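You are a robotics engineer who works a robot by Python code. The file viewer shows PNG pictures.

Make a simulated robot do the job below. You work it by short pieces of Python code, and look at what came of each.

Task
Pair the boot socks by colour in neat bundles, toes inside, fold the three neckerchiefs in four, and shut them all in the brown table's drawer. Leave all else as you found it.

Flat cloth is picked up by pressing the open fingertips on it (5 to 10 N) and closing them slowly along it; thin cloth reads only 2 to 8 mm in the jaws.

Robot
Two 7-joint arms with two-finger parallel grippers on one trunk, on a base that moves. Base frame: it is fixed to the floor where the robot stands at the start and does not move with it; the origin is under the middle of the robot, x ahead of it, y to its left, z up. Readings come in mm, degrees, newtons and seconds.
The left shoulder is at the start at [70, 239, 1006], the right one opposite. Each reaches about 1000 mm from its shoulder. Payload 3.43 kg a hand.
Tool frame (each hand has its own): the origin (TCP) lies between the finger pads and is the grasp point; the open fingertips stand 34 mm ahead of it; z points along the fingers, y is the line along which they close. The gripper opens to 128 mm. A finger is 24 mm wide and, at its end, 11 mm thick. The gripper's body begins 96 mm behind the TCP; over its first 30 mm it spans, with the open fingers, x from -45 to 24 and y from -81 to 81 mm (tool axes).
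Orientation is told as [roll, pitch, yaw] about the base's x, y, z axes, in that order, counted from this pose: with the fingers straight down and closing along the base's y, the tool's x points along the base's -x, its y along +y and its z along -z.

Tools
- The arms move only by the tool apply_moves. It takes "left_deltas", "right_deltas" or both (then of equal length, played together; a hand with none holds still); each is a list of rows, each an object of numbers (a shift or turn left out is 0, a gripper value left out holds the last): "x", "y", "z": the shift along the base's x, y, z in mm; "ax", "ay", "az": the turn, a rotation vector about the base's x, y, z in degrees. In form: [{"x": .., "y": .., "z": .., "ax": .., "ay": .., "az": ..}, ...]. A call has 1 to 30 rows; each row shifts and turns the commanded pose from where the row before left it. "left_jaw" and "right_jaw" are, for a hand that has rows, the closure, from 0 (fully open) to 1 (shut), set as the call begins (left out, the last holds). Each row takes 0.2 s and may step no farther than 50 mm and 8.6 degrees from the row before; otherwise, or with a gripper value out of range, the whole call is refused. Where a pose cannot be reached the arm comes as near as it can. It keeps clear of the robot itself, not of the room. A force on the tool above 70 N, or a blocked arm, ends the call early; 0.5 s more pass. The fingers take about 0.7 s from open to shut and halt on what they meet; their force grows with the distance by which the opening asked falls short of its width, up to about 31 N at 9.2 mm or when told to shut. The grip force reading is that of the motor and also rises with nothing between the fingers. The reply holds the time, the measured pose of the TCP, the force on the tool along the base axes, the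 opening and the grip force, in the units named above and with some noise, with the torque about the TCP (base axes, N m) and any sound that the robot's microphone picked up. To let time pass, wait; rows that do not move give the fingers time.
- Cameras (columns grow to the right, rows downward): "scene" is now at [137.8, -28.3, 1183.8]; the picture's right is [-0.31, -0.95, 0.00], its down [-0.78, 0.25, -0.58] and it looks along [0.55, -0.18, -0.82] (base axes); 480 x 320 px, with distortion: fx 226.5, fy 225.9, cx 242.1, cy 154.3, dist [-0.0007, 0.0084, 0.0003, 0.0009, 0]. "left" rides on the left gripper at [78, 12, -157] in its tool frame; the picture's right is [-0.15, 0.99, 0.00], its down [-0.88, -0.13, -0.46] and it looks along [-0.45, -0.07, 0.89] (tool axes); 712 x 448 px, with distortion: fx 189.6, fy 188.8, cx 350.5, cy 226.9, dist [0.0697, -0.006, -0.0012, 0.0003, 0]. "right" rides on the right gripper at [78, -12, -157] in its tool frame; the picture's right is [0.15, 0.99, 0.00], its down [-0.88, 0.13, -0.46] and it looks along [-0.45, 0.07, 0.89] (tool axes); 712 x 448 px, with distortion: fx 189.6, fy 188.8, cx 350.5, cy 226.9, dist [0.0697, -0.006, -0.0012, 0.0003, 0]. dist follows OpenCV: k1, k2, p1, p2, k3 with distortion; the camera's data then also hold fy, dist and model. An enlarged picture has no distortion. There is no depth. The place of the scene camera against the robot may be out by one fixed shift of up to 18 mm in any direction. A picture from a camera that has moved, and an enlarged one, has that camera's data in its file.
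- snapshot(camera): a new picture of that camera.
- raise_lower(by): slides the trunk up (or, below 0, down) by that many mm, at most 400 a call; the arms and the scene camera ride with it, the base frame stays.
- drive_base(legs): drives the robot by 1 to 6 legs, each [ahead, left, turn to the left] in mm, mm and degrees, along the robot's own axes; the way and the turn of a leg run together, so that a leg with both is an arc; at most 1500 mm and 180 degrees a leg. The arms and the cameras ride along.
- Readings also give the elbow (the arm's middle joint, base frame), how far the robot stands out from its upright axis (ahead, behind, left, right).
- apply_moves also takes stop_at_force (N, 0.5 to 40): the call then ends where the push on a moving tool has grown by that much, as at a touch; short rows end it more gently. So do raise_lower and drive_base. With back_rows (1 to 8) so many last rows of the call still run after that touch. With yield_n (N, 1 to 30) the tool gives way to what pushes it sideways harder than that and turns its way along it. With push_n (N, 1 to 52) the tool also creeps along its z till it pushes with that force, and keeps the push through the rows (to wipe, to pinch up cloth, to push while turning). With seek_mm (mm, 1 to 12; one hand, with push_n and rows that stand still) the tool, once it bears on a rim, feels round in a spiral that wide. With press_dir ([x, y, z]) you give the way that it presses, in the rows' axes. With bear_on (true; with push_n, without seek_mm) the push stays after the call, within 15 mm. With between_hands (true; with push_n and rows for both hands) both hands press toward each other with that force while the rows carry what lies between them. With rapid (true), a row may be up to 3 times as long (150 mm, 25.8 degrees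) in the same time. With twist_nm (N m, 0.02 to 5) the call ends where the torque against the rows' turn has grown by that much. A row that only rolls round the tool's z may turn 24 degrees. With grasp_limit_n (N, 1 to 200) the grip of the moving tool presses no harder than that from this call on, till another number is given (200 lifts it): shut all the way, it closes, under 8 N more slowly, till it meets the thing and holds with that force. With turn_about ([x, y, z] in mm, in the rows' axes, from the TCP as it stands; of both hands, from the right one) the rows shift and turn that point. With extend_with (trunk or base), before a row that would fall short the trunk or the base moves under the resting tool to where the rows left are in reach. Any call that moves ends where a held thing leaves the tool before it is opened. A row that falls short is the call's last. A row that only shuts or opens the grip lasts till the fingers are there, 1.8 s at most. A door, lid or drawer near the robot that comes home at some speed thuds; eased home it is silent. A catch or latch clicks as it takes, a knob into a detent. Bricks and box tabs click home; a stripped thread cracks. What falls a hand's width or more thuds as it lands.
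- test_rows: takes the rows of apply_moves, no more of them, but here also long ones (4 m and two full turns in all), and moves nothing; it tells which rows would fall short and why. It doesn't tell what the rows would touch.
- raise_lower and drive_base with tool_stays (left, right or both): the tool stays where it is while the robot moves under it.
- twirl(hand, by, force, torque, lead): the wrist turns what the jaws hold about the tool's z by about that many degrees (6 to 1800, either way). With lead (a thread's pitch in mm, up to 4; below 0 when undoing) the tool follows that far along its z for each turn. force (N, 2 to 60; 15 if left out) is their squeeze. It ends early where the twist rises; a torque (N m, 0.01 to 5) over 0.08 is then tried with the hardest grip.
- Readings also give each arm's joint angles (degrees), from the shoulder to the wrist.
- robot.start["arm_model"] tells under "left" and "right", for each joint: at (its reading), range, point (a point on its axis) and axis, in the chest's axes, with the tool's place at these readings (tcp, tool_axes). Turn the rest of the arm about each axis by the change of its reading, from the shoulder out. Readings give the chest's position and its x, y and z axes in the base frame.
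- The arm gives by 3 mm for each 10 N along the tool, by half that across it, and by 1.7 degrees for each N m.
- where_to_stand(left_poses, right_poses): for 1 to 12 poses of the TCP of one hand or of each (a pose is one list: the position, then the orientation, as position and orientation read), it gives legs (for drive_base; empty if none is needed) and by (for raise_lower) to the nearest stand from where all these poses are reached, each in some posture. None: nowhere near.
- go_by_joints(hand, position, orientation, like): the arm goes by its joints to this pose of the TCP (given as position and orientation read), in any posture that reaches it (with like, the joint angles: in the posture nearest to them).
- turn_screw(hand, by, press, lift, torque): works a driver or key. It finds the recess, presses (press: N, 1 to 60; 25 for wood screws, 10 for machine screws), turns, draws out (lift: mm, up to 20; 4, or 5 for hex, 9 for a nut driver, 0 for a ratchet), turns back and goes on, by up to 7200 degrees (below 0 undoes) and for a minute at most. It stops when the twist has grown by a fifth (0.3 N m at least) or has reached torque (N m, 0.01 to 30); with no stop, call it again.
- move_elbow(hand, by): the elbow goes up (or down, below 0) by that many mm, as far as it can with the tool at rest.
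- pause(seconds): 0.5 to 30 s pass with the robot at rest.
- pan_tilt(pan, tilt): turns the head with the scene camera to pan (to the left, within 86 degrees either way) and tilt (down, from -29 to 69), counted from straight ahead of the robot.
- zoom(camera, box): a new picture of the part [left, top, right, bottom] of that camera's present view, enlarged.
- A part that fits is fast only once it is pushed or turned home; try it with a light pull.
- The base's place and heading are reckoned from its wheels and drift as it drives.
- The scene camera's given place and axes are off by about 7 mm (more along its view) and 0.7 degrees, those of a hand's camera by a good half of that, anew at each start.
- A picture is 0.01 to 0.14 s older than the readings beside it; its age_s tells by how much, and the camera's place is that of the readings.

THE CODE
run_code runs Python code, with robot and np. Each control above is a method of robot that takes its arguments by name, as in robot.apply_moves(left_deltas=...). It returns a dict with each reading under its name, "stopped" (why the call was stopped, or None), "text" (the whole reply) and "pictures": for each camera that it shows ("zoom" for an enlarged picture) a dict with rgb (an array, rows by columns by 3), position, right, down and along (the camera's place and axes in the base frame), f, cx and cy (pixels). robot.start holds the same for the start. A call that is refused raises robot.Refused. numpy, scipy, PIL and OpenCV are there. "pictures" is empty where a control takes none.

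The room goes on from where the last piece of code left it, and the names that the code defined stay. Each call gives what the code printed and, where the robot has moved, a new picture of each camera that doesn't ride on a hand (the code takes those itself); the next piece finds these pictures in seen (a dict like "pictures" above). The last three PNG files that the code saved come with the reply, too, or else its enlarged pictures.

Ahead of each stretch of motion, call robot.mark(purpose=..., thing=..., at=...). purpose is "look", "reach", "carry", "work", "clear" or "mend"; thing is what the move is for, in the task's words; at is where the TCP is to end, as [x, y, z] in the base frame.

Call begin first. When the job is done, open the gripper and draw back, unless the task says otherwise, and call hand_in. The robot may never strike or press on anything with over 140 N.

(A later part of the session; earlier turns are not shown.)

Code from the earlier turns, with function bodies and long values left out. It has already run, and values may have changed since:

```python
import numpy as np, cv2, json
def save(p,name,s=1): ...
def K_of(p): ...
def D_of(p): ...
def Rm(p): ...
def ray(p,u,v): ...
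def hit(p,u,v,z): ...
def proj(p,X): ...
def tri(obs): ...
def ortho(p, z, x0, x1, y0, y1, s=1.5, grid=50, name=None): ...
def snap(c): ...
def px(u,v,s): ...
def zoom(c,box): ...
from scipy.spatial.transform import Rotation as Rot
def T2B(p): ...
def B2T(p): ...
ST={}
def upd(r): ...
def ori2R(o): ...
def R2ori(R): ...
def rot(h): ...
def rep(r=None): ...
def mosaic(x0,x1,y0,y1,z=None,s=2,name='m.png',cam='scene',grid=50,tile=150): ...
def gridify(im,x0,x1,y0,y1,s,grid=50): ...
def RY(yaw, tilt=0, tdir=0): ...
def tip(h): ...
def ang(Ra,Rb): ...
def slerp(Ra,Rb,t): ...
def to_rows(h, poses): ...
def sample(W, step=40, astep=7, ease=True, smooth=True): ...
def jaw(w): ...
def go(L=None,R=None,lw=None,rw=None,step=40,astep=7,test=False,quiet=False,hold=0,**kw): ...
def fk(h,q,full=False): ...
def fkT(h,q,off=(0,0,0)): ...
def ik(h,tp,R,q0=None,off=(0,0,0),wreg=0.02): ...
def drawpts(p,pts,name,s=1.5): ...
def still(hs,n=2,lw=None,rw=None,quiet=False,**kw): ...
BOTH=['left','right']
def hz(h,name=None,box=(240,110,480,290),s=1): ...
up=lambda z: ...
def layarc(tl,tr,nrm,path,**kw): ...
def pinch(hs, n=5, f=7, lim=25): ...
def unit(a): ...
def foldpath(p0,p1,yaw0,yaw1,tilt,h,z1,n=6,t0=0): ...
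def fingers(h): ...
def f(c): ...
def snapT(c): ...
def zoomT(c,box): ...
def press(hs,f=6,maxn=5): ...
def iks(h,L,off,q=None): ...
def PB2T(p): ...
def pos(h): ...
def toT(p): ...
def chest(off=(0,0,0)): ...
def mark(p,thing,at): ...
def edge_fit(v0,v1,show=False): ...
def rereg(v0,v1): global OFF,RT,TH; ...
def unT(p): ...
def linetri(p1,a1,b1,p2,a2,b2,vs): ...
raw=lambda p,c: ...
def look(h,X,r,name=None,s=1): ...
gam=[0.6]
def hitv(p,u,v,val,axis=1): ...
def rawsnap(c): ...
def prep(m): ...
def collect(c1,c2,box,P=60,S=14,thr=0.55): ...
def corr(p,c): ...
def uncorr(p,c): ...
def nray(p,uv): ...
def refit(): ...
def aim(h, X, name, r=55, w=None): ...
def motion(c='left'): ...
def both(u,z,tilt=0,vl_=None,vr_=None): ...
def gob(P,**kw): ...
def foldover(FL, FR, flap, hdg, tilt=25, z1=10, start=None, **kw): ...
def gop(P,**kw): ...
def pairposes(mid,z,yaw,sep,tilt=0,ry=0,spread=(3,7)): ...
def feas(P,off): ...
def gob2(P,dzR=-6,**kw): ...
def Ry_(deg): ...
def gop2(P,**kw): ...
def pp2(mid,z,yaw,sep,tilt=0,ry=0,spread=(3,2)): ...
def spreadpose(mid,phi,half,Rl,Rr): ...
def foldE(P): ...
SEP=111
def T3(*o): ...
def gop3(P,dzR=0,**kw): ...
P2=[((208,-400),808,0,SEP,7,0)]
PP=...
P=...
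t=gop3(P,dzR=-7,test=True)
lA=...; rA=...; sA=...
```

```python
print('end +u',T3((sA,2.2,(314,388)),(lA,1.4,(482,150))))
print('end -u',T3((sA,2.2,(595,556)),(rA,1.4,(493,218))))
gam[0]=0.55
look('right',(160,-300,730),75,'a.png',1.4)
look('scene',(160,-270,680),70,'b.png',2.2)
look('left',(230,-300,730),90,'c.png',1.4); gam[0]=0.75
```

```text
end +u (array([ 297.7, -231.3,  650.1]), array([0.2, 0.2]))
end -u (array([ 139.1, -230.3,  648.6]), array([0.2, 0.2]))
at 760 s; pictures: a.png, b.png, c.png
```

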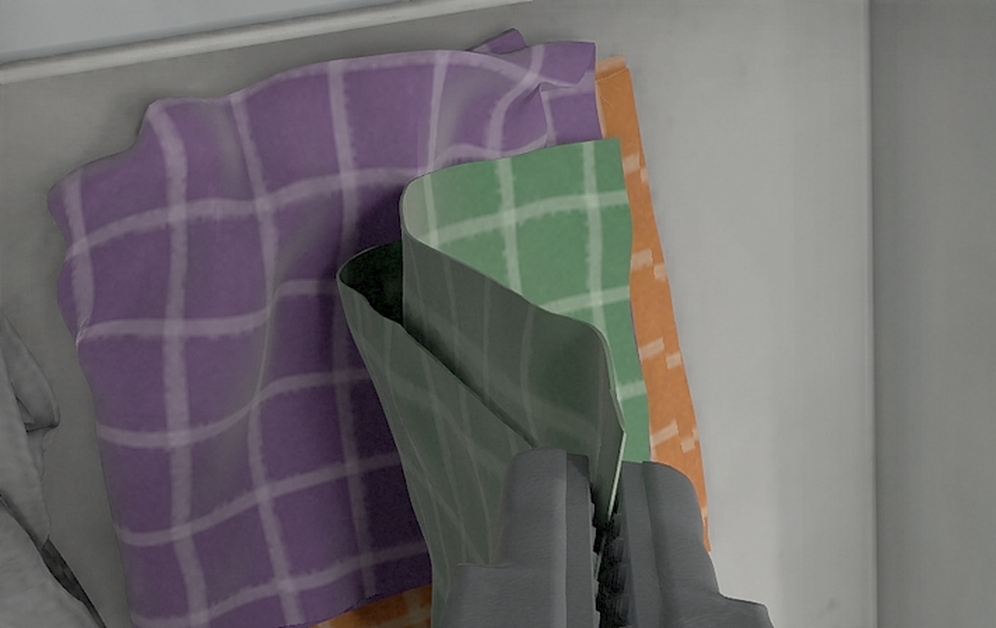

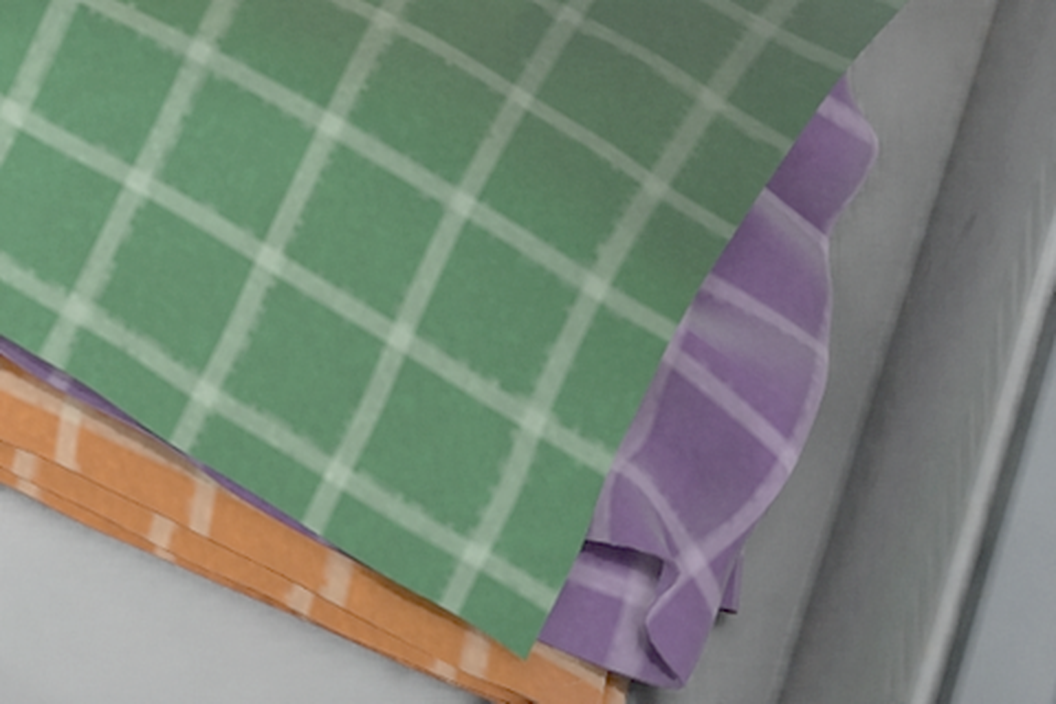

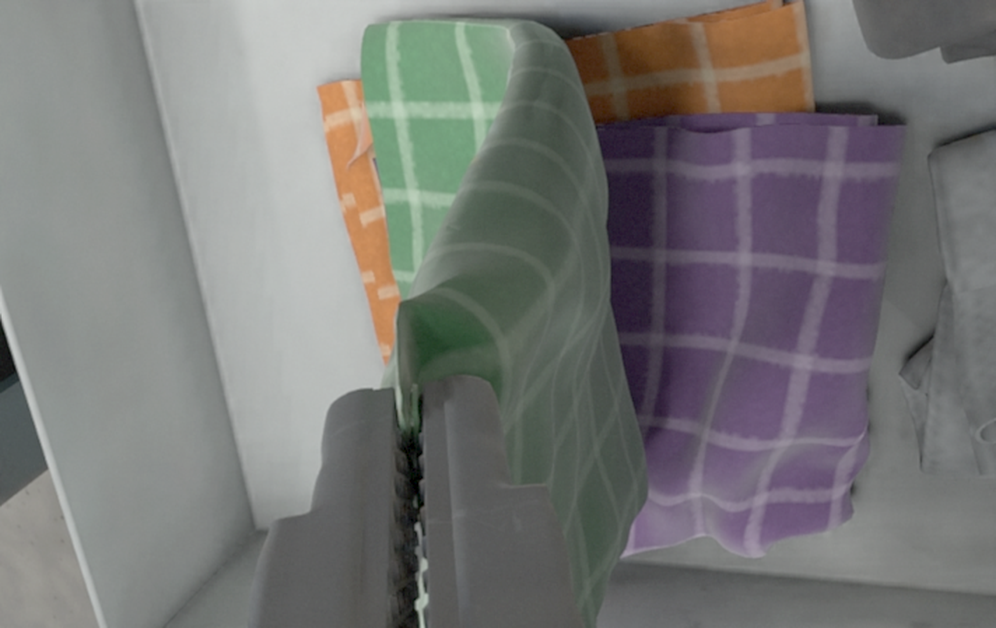

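```python
P=[((214,-380),838,0,SEP,13,-13),((217,-402),800,0,SEP,5,-9),((219,-375),798,0,SEP,0,-5),((219,-335),787,0,SEP,-5,-2)]
P2=[((219,-298),764,0,SEP,-9,0),((219,-268),725,0,SEP,-12,0),((219,-247),672,0,SEP,-14,0)]
t=gop3(P+P2,dzR=-3,test=True)
if 'every row' in str(t):
    mark('work','green neckerchief',(219,-240,705))
    gop3(P,dzR=-3,step=14,astep=4)
    sA=look('scene',(215,-300,700),140,'a.png',2.2)
    lA=look('left',(230,-310,700),130,'b.png',1.4)
    rA=look('right',(190,-310,700),130,'c.png',1.4)
```

```text
10 rows: every row is in reach
  > left joints allow a turn about the tool's z of: [150.0, -170.0]
  > right joints allow a turn about the tool's z of: [350.0, -40.0]
left [ 275.3 -332.3  820.7] [  4.6  -2.7 179.7] F [-0.7 -1.7  0.6] w 2.9 g 31.4 q [94, -8, -125, 100, 82, -51, -10] elb [ 540. -208. 1255.]
right [ 162.3 -331.8  817.9] [-4.7 -2.3 -1.9] F [-0.3 -0.2  0.7] w 2.5 g 31.0 q [86, 47, -126, 136, -127, 68, -138] elb [-106. -468. 1204.]
t 763.6 chest [ 156.  128. 1244.] base [115.8, 173.0, -43.0]
at 764 s; pictures: scene, a.png, b.png, c.png
```

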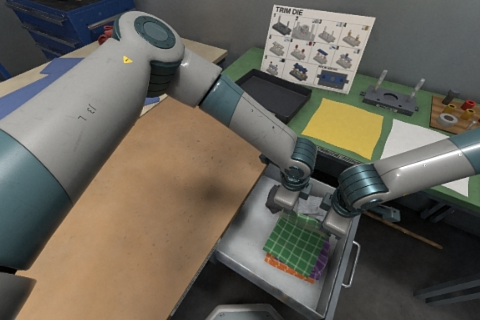

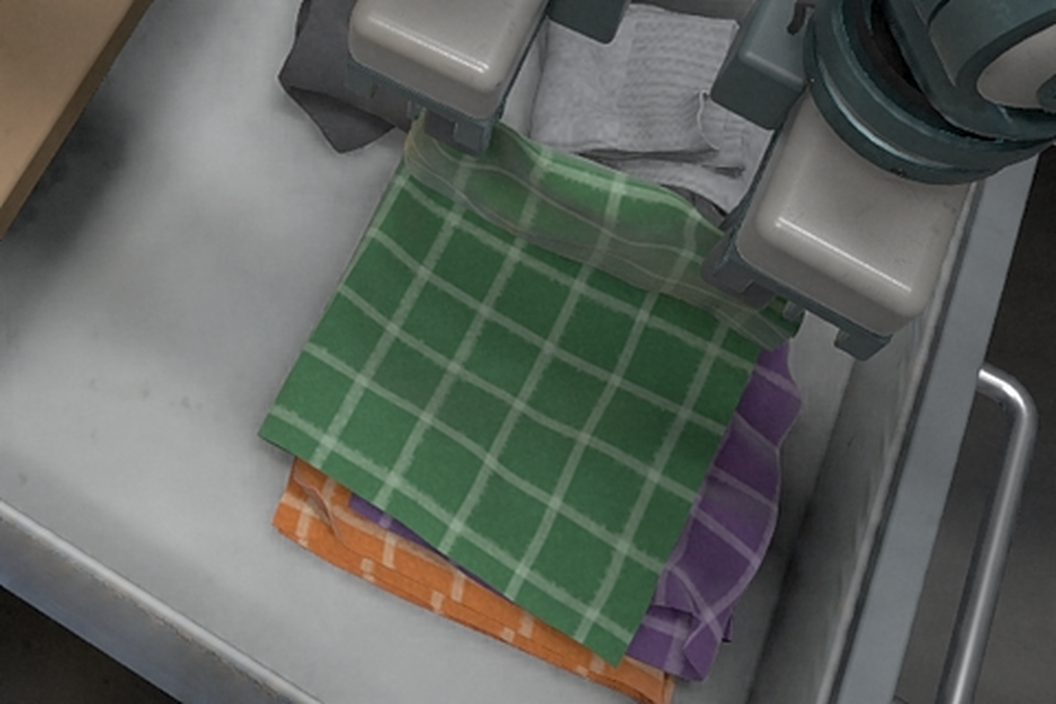

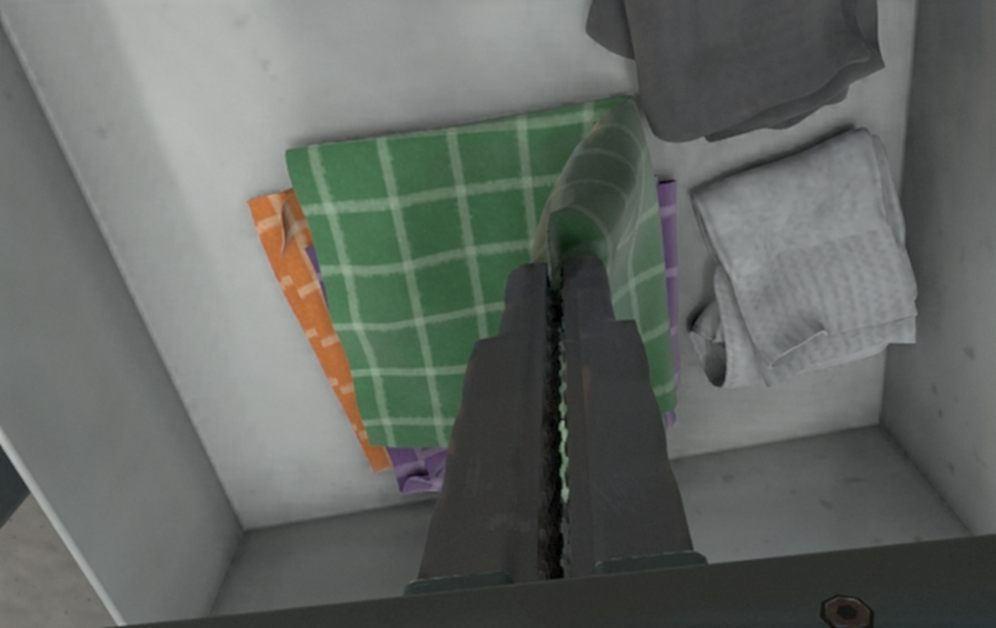

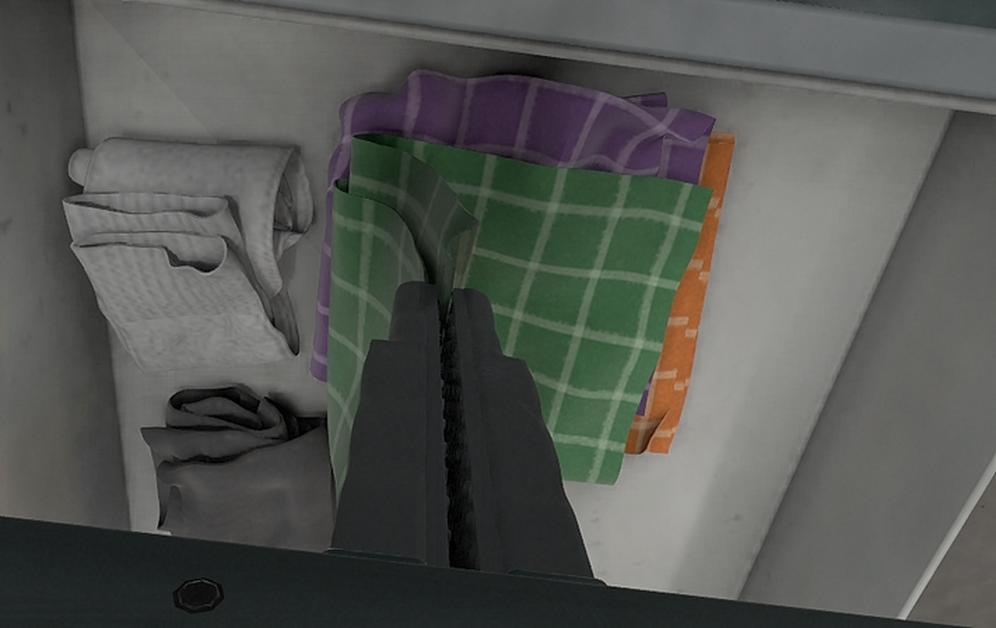

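```python
e1=T3((sA,2.2,(258,435)),(lA,1.4,(286,151)),(rA,1.4,(615,486))); e2=T3((sA,2.2,(615,666)),(lA,1.4,(368,445)),(rA,1.4,(714,187))); print(e1,e2)
ve=(e1[0][1]+e2[0][1])/2; um=(e1[0][0]+e2[0][0])/2+1; yw=np.degrees(np.arctan2(e1[0][1]-e2[0][1],e1[0][0]-e2[0][0])); print(ve,um,yw)
P2=[((um,-298),764,yw/2,SEP,-9,0),((um,-270),726,yw,SEP,-13,0),((um,ve-20),686,yw,SEP,-16,0)]
t=gop3(P2+[((um,ve-16),671,yw,SEP,-17,0)],dzR=0,test=True)
if 'every row' in str(t) and abs(ve+232)<8:
    gop3(P2,dzR=0,step=12,astep=4)
    sA=look('scene',(215,-300,670),140,'a.png',2.2)
    lA=look('left',(240,-290,670),100,'b.png',1.4)
    rA=look('right',(180,-290,670),100,'c.png',1.4)
```

```text
(array([ 299.4, -232.7,  652.3]), array([0.4, 0.4, 0.2])) (array([ 141.4, -225.9,  647.7]), array([1.2, 1.6, 1.4]))
-229.3 221.39999999999998 -2.464373499531736
5 rows: every row is in reach
  > left joints allow a turn about the tool's z of: [150.0, -170.0]
  > right joints allow a turn about the tool's z of: [170.0, -70.0]
left [ 279.3 -242.2  719.1] [ 16.1  -3.  176.5] F [-1.3 -1.6  0. ] w 2.9 g 31.1 q [76, -1, -130, 113, 40, -61, 12] elb [ 580. -172. 1122.]
right [ 164.6 -237.4  718. ] [-15.9  -1.9  -1.8] F [-0.4  0.1  1.3] w 2.5 g 30.9 q [62, 32, -127, 135, -155, 90, -117] elb [ -21. -434. 1050.]
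t 766.8 chest [ 157.  129. 1244.] base [115.8, 173.0, -43.0]
at 767 s; pictures: scene, a.png, b.png, c.png
```

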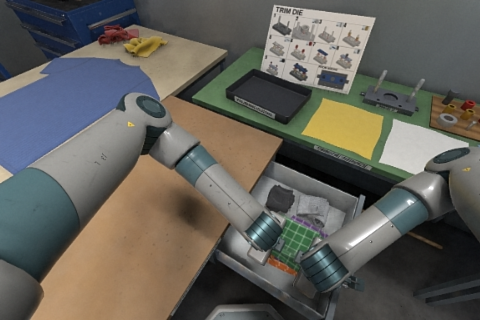

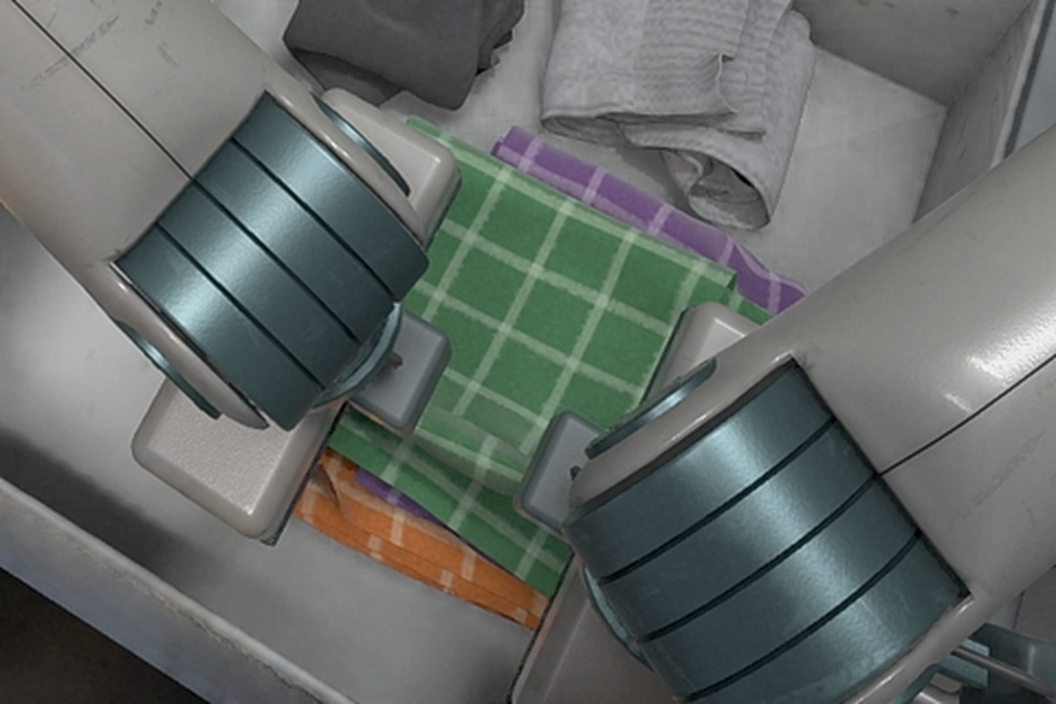

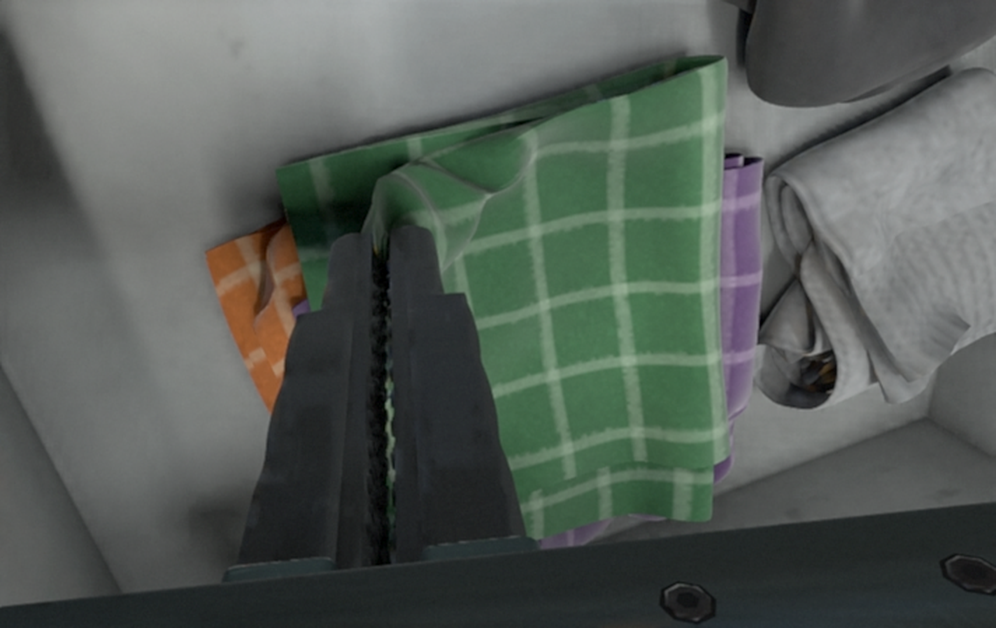

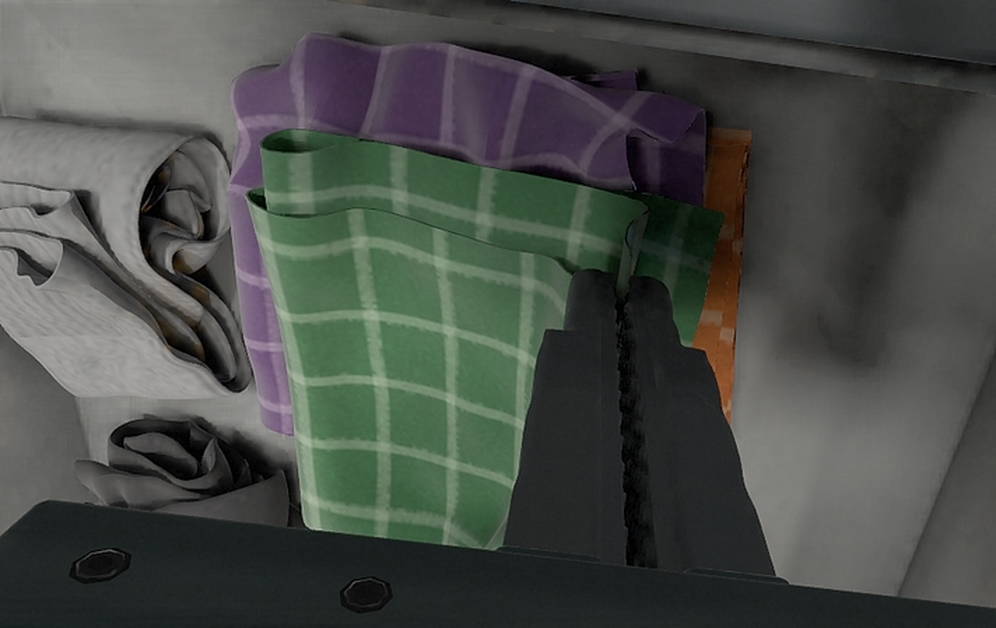

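```python
a=hit(lA,277/1.4,168/1.4,651) if False else None
def hitz(p,x,y,z):
    d=ray(p,x,y); return p['position']+d*(z-p['position'][2])/d[2]
c1=hitz(lA,277/1.4,168/1.4,652); c2=hitz(rA,725/1.4,213/1.4,648); print(c1.round(1),c2.round(1))
ve=(c1[1]+c2[1])/2
Pf=((um,ve-14),671,yw,SEP,-17,0)
Pw=[((um,ve-4),684,yw,SEP,-17,0),((um,ve+1),705,yw,SEP,-14,0),((um,ve-8),750,yw,SEP,-6,0)]
t=gop3([Pf]+Pw,test=True)
if 'every row' in str(t):
    gop3([Pf],step=10,quiet=True)
    mark('clear','green neckerchief',(um,ve-8,785))
    still(BOTH,2,lw=14,rw=14,quiet=True)
    gop3(Pw,step=12,astep=4)
    sA=look('scene',(215,-300,670),140,'a.png',2.2)
    lA=look('left',(240,-290,670),100,'b.png',1.4)
    rA=look('right',(180,-290,670),100,'c.png',1.4)
```

```text
[ 300.3 -232.8  652. ] [ 141.3 -225.7  648. ]
4 rows: every row is in reach
  > left joints allow a turn about the tool's z of: [150.0, -170.0]
  > right joints allow a turn about the tool's z of: [170.0, -70.0]
left [ 278.2 -237.4  783.6] [  6.1  -3.3 177.2] F [-0.1 -1.2  0.8] w 14.0 g 0.0 q [82, 0, -121, 115, 61, -62, 2] elb [ 590. -180. 1169.]
right [ 164.7 -231.2  784.2] [-6.  -2.3 -2.5] F [-0.4  0.6  0. ] w 13.7 g 0.0 q [70, 38, -122, 143, -141, 83, -121] elb [ -49. -456. 1106.]
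t 771.5 chest [ 157.  129. 1243.] base [115.8, 173.0, -43.0]
at 771 s; pictures: scene, a.png, b.png, c.png
```

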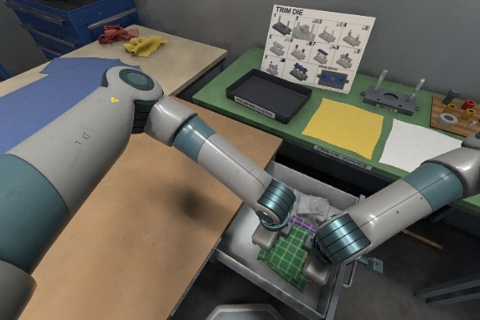

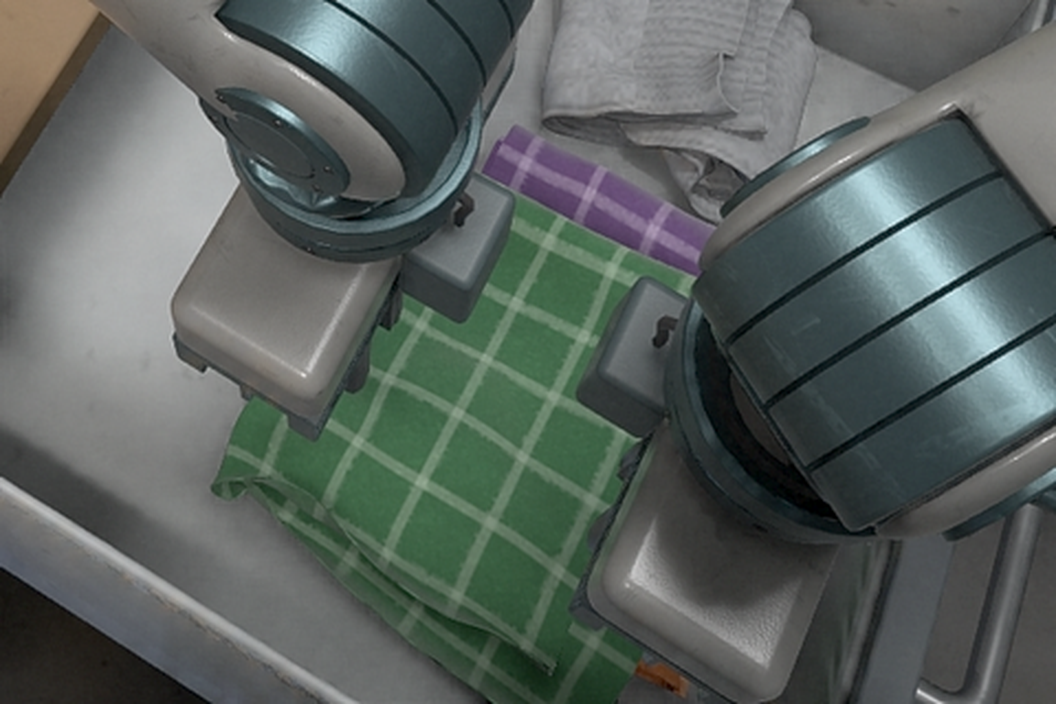

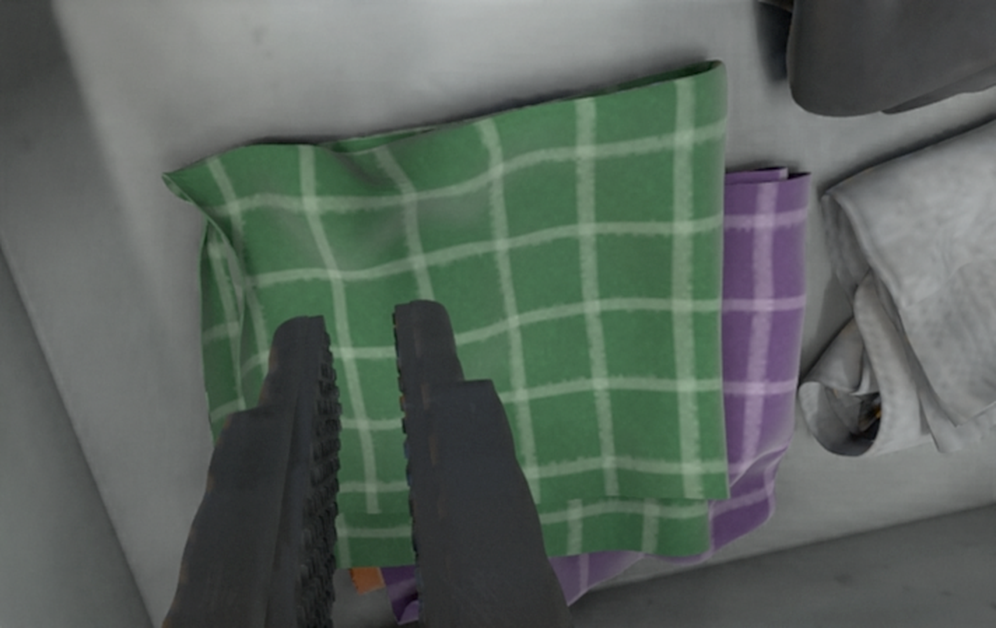

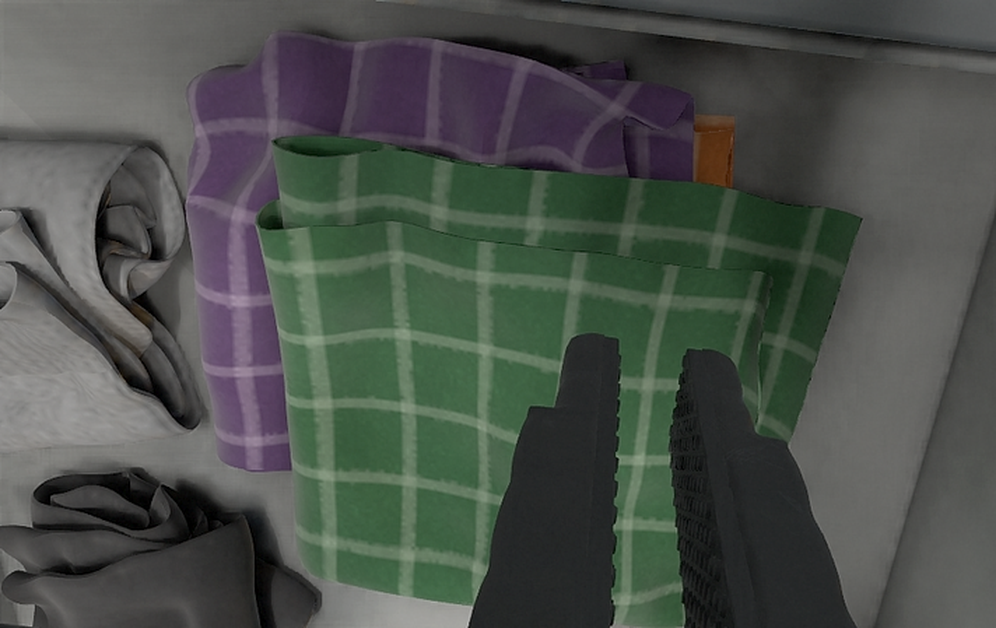

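```python
Ml=mosaic(100,330,-410,-150,z=660,s=3.5,cam='left',name='a.png',grid=20)
Mr=mosaic(100,330,-410,-150,z=660,s=3.5,cam='right',name='b.png',grid=20)
gam[0]=0.55
look('scene',(215,-200,655),75,'c.png',2.2)
print(Ml['p']['position'],Mr['p']['position'])
```

```text
[ 364.58261583 -234.48892805  933.16711742] [  82.78963711 -225.81143157  940.31544849]
at 771 s; pictures: a.png, b.png, c.png
```

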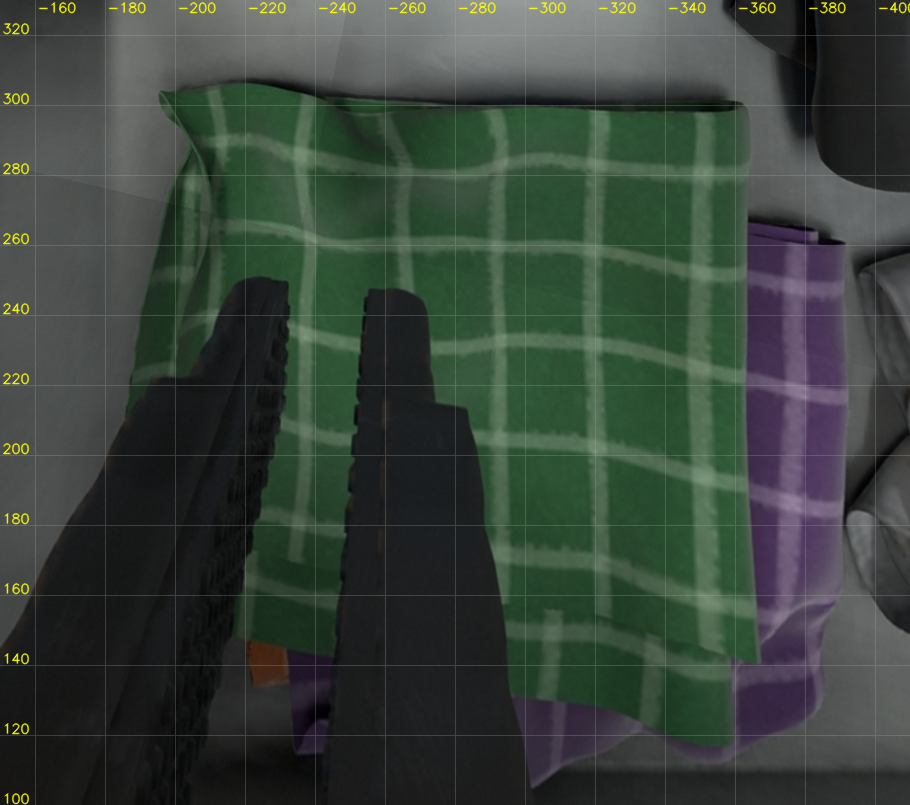

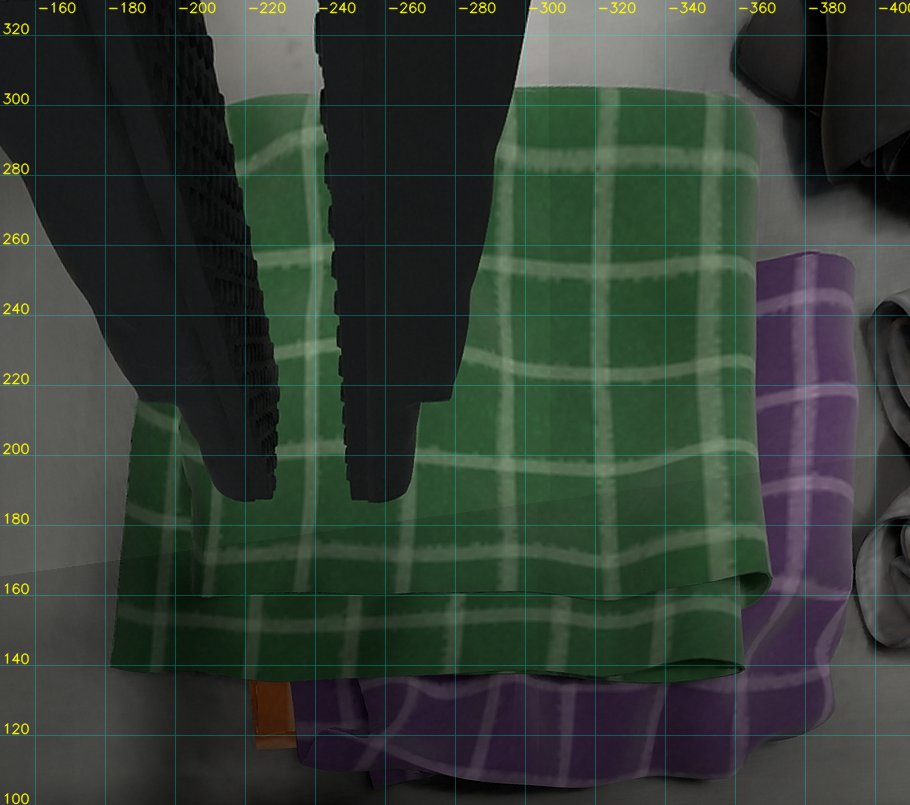

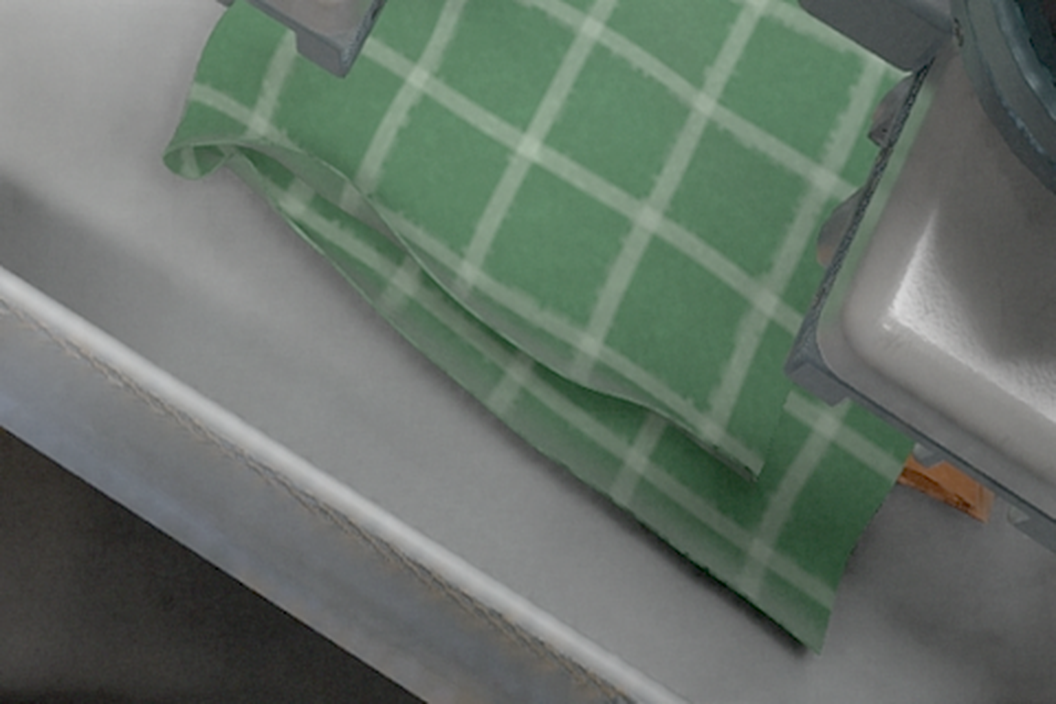

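```python
sA=look('scene',(215,-200,655),75,'a.png',2.2)
lA=look('left',(262,-205,650),60,'b.png',1.4)
rA=look('right',(175,-200,650),60,'c.png',1.4)
```

```text
at 771 s; pictures: a.png, b.png, c.png
```

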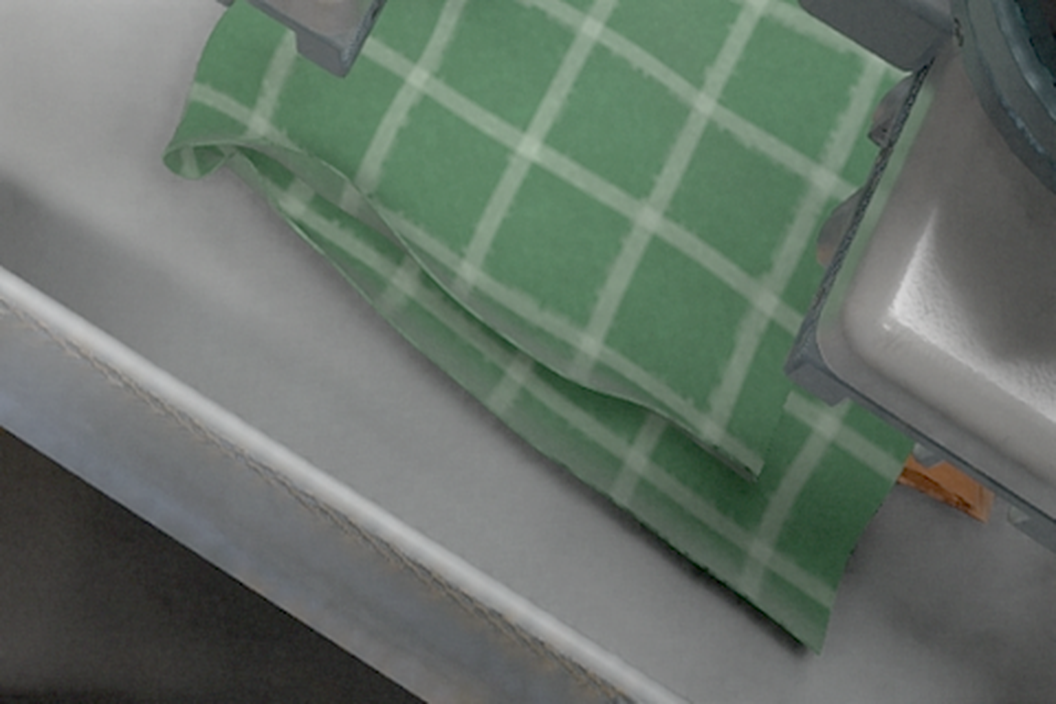

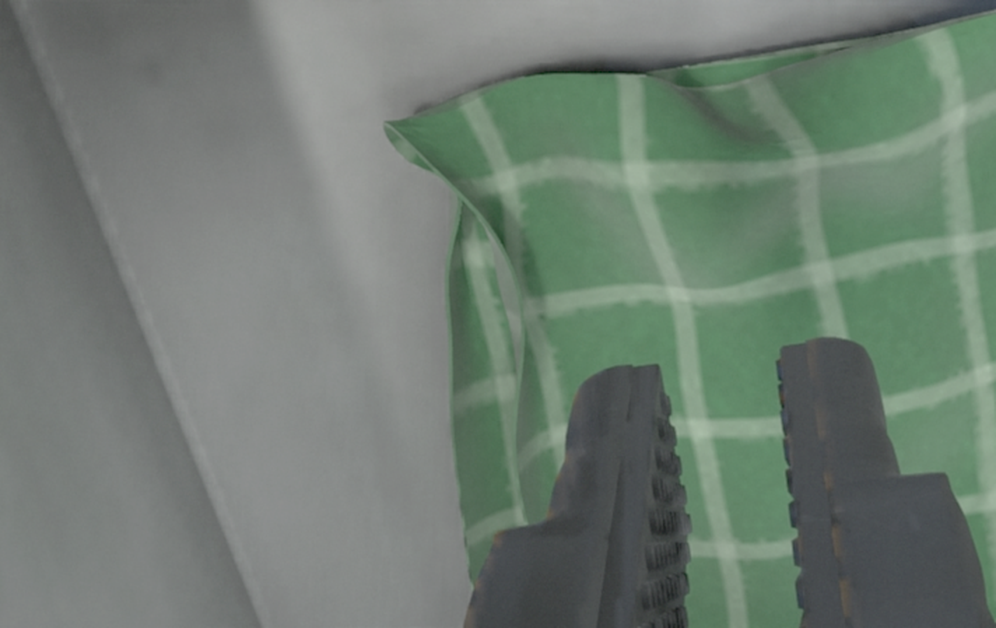

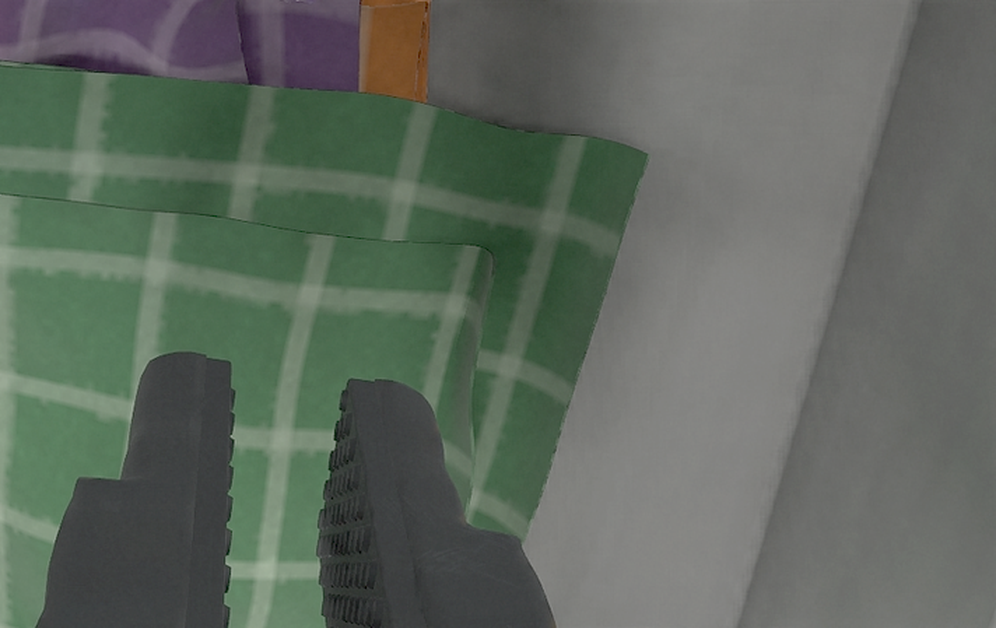

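```python
for nm,s_,o,c in [('inner corner',(820,655),rA,(648,155)),('inner s2',(615,500),rA,(572,395)),('inner x',(762,555),rA,(552,217)),('inner x2',(828,425),rA,(405,188)),('outer corner',(762,470),rA,(490,250)),('outer x',(768,300),rA,(312,292)),
  ('tube tip',(165,158),lA,(385,123)),('inner s4',(383,310),lA,(455,403)),('inner s3',(493,412),lA,(467,540)),('outer edge',(352,182),lA,(522,310)),('x a',(262,125),lA,(505,180)),('x b',(420,78),lA,(683,297)),('x c',(530,150),lA,(703,428))]:
    print(nm,T3((sA,2.2,s_),(o,1.4,c)))
```

```text
inner corner (array([ 141.8, -179.9,  648.9]), array([0.2, 0.2]))
inner s2 (array([ 189. , -184.5,  649. ]), array([0.2, 0.2]))
inner x (array([ 157.7, -193.6,  638.4]), array([0.2, 0.2]))
inner x2 (array([ 154.7, -222.4,  643.5]), array([0.1, 0.1]))
outer corner (array([ 163.7, -205.5,  647.6]), array([0.8, 0.8]))
outer x (array([ 175.3, -237.3,  649.2]), array([0.2, 0.2]))
tube tip (array([ 302.6, -195.2,  655.2]), array([0., 0.]))
inner s4 (array([ 247.3, -192.4,  652.1]), array([0.1, 0.1]))
inner s3 (array([ 218.1, -186.4,  652.5]), array([0.3, 0.3]))
outer edge (array([ 264.6, -210.4,  658.3]), array([0.6, 0.6]))
x a (array([ 287.4, -212.8,  652.7]), array([0.3, 0.3]))
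x b (array([ 260.4, -239.2,  656.9]), array([0.4, 0.4]))
x c (array([ 232.8, -237.8,  656.1]), array([0.3, 0.3]))
at 771 s; pictures: none, as the robot has not moved
```

```python
print('floor/wall',hitz(lA,15/1.4,0,634).round(1),hitz(lA,265/1.4,628/1.4,634).round(1),hitz(rA,918/1.4,0,634).round(1),hitz(rA,738/1.4,628/1.4,634).round(1))
print('wall top inner',hitz(sA,0,268/2.2,748).round(1),hitz(sA,680/2.2,704/2.2,748).round(1))
def pose2(h,X,tilt,lean=3,yaw=0):
    Z=Rot.from_euler('z',yaw,degrees=True).as_matrix();T=Rot.from_euler('x',tilt,degrees=True).as_matrix()
    Y=Rot.from_euler('y',lean if h=='left' else -lean,degrees=True).as_matrix()
    return np.array(X,float),Z@T@Y@RY(-180 if h=='left' else 0)
Ld=pose2('left',(294,-206,641),-5,3,-3); Rd=pose2('right',(182,-199,642),-7,2,-3)
Lh=(Ld[0]+np.array([0,2,36]),Ld[1]); Rh=(Rd[0]+np.array([0,1,34]),Rd[1])
t=go(L=[Lh,Ld],R=[Rh,Rd],test=True)
```

```text
floor/wall [ 332.5 -135.7  634. ] [ 197.9 -135.3  634. ] [ 112.5 -137.   634. ] [ 242.1 -136.4  634. ]
wall top inner [ 312.4 -137.4  748. ] [ 172.2 -136.4  748. ]
5 rows: every row is in reach
at 771 s; pictures: scene
```

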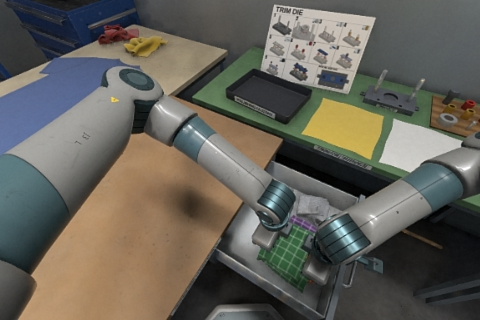

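```python
Ld=pose2('left',(293,-206,641),-5,-1,-3); Rd=pose2('right',(182,-199,643),-7,5.5,-3)
Lh=(Ld[0]+np.array([0,2,32]),Ld[1]); Rh=(Rd[0]+np.array([0,1,30]),Rd[1])
t=go(L=[Lh,Ld],R=[Rh,Rd],test=True)
if 'every row' in str(t):
    mark('mend','upper half of the green neckerchief',(238,-198,676))
    go(L=[Lh],R=[Rh],lw=30,rw=40,step=22)
    aim('left',Ld[0],'a.png',r=45); aim('right',Rd[0],'b.png',r=45)
```

```text
4 rows: every row is in reach
  > left joints allow a turn about the tool's z of: [190.0, -250.0]
  > right joints allow a turn about the tool's z of: [170.0, -70.0]
left [ 293.3 -201.6  706.9] [  4.9   0.9 177.2] F [-1.3  0.3  0.8] w 29.9 g 0.1 q [75, -1, -128, 112, 53, -64, 4] elb [ 580. -169. 1111.]
right [ 178.8 -193.5  705.9] [-6.9 -5.1 -2.6] F [-0.3  0.1  1.1] w 39.6 g 0.0 q [59, 32, -125, 135, -154, 82, -117] elb [ -29. -424. 1033.]
t 772.9 chest [ 157.  129. 1243.] base [115.8, 173.0, -43.0]
at 773 s; pictures: scene, a.png, b.png
```

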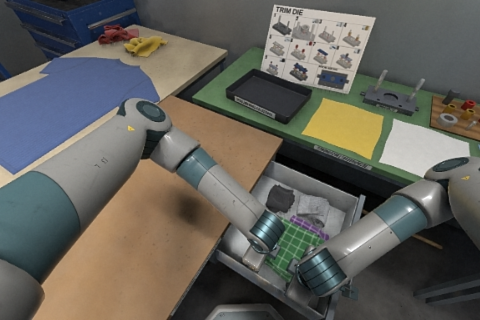

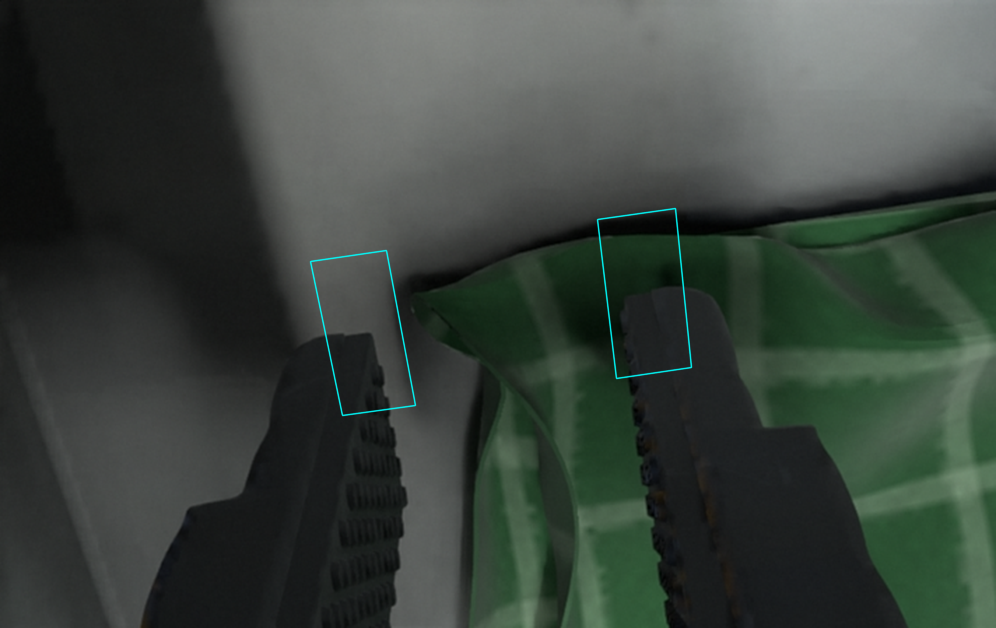

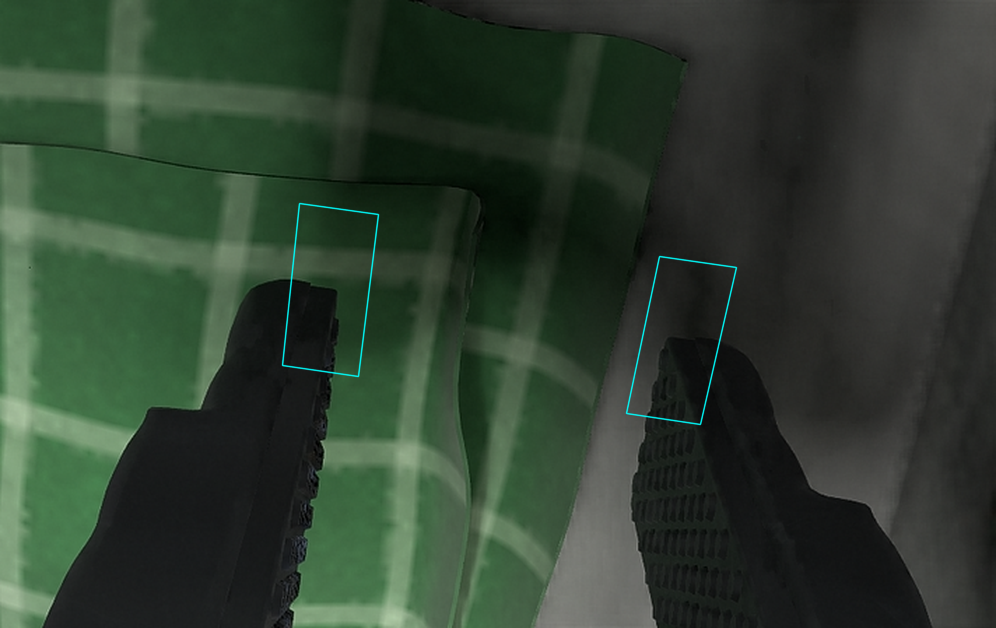

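```python
Ld=pose2('left',(292,-206,640),-5,-1,-3); Rd=pose2('right',(182,-199,642),-7,5.5,-3)
go(L=[Ld],R=[Rd],step=10,stop_at_force=4,hold=2)
print(tip('left'),tip('right'))
look('left',Ld[0],45,'a.png',1.4); look('right',Rd[0],45,'b.png',1.4)
```

```text
STOPPED: stopped in row 7 (right hand): the force on the tool changed by as much as was asked; the commanded pose now lies on the row's line, as far along as the tool got
  > left joints allow a turn about the tool's z of: [190.0, -250.0]
  > right joints allow a turn about the tool's z of: [170.0, -70.0]
  > stopped in row 7 (right hand): the force on the tool changed by as much as was asked; the commanded pose now lies on the row's line, as far along as the tool got
left [ 291.1 -201.7  676.5] [  5.2   1.1 177.2] F [ 0.  -1.   1.1] w 29.9 g 0.2 q [70, -1, -129, 108, 50, -64, 3] elb [ 576. -158. 1082.]
right [ 179.2 -194.8  678.8] [-7.2 -5.4 -2.5] F [-0.1 -0.3  1.2] w 39.6 g 0.0 q [57, 32, -126, 131, -157, 80, -118] elb [ -31. -417. 1022.]
t 775.1 chest [ 157.  129. 1244.] base [115.8, 173.0, -43.0]
[ 291.61362682 -204.8505705   642.64617045] [ 182.14153677 -199.18174008  645.21780352]
at 775 s; pictures: scene, a.png, b.png
```

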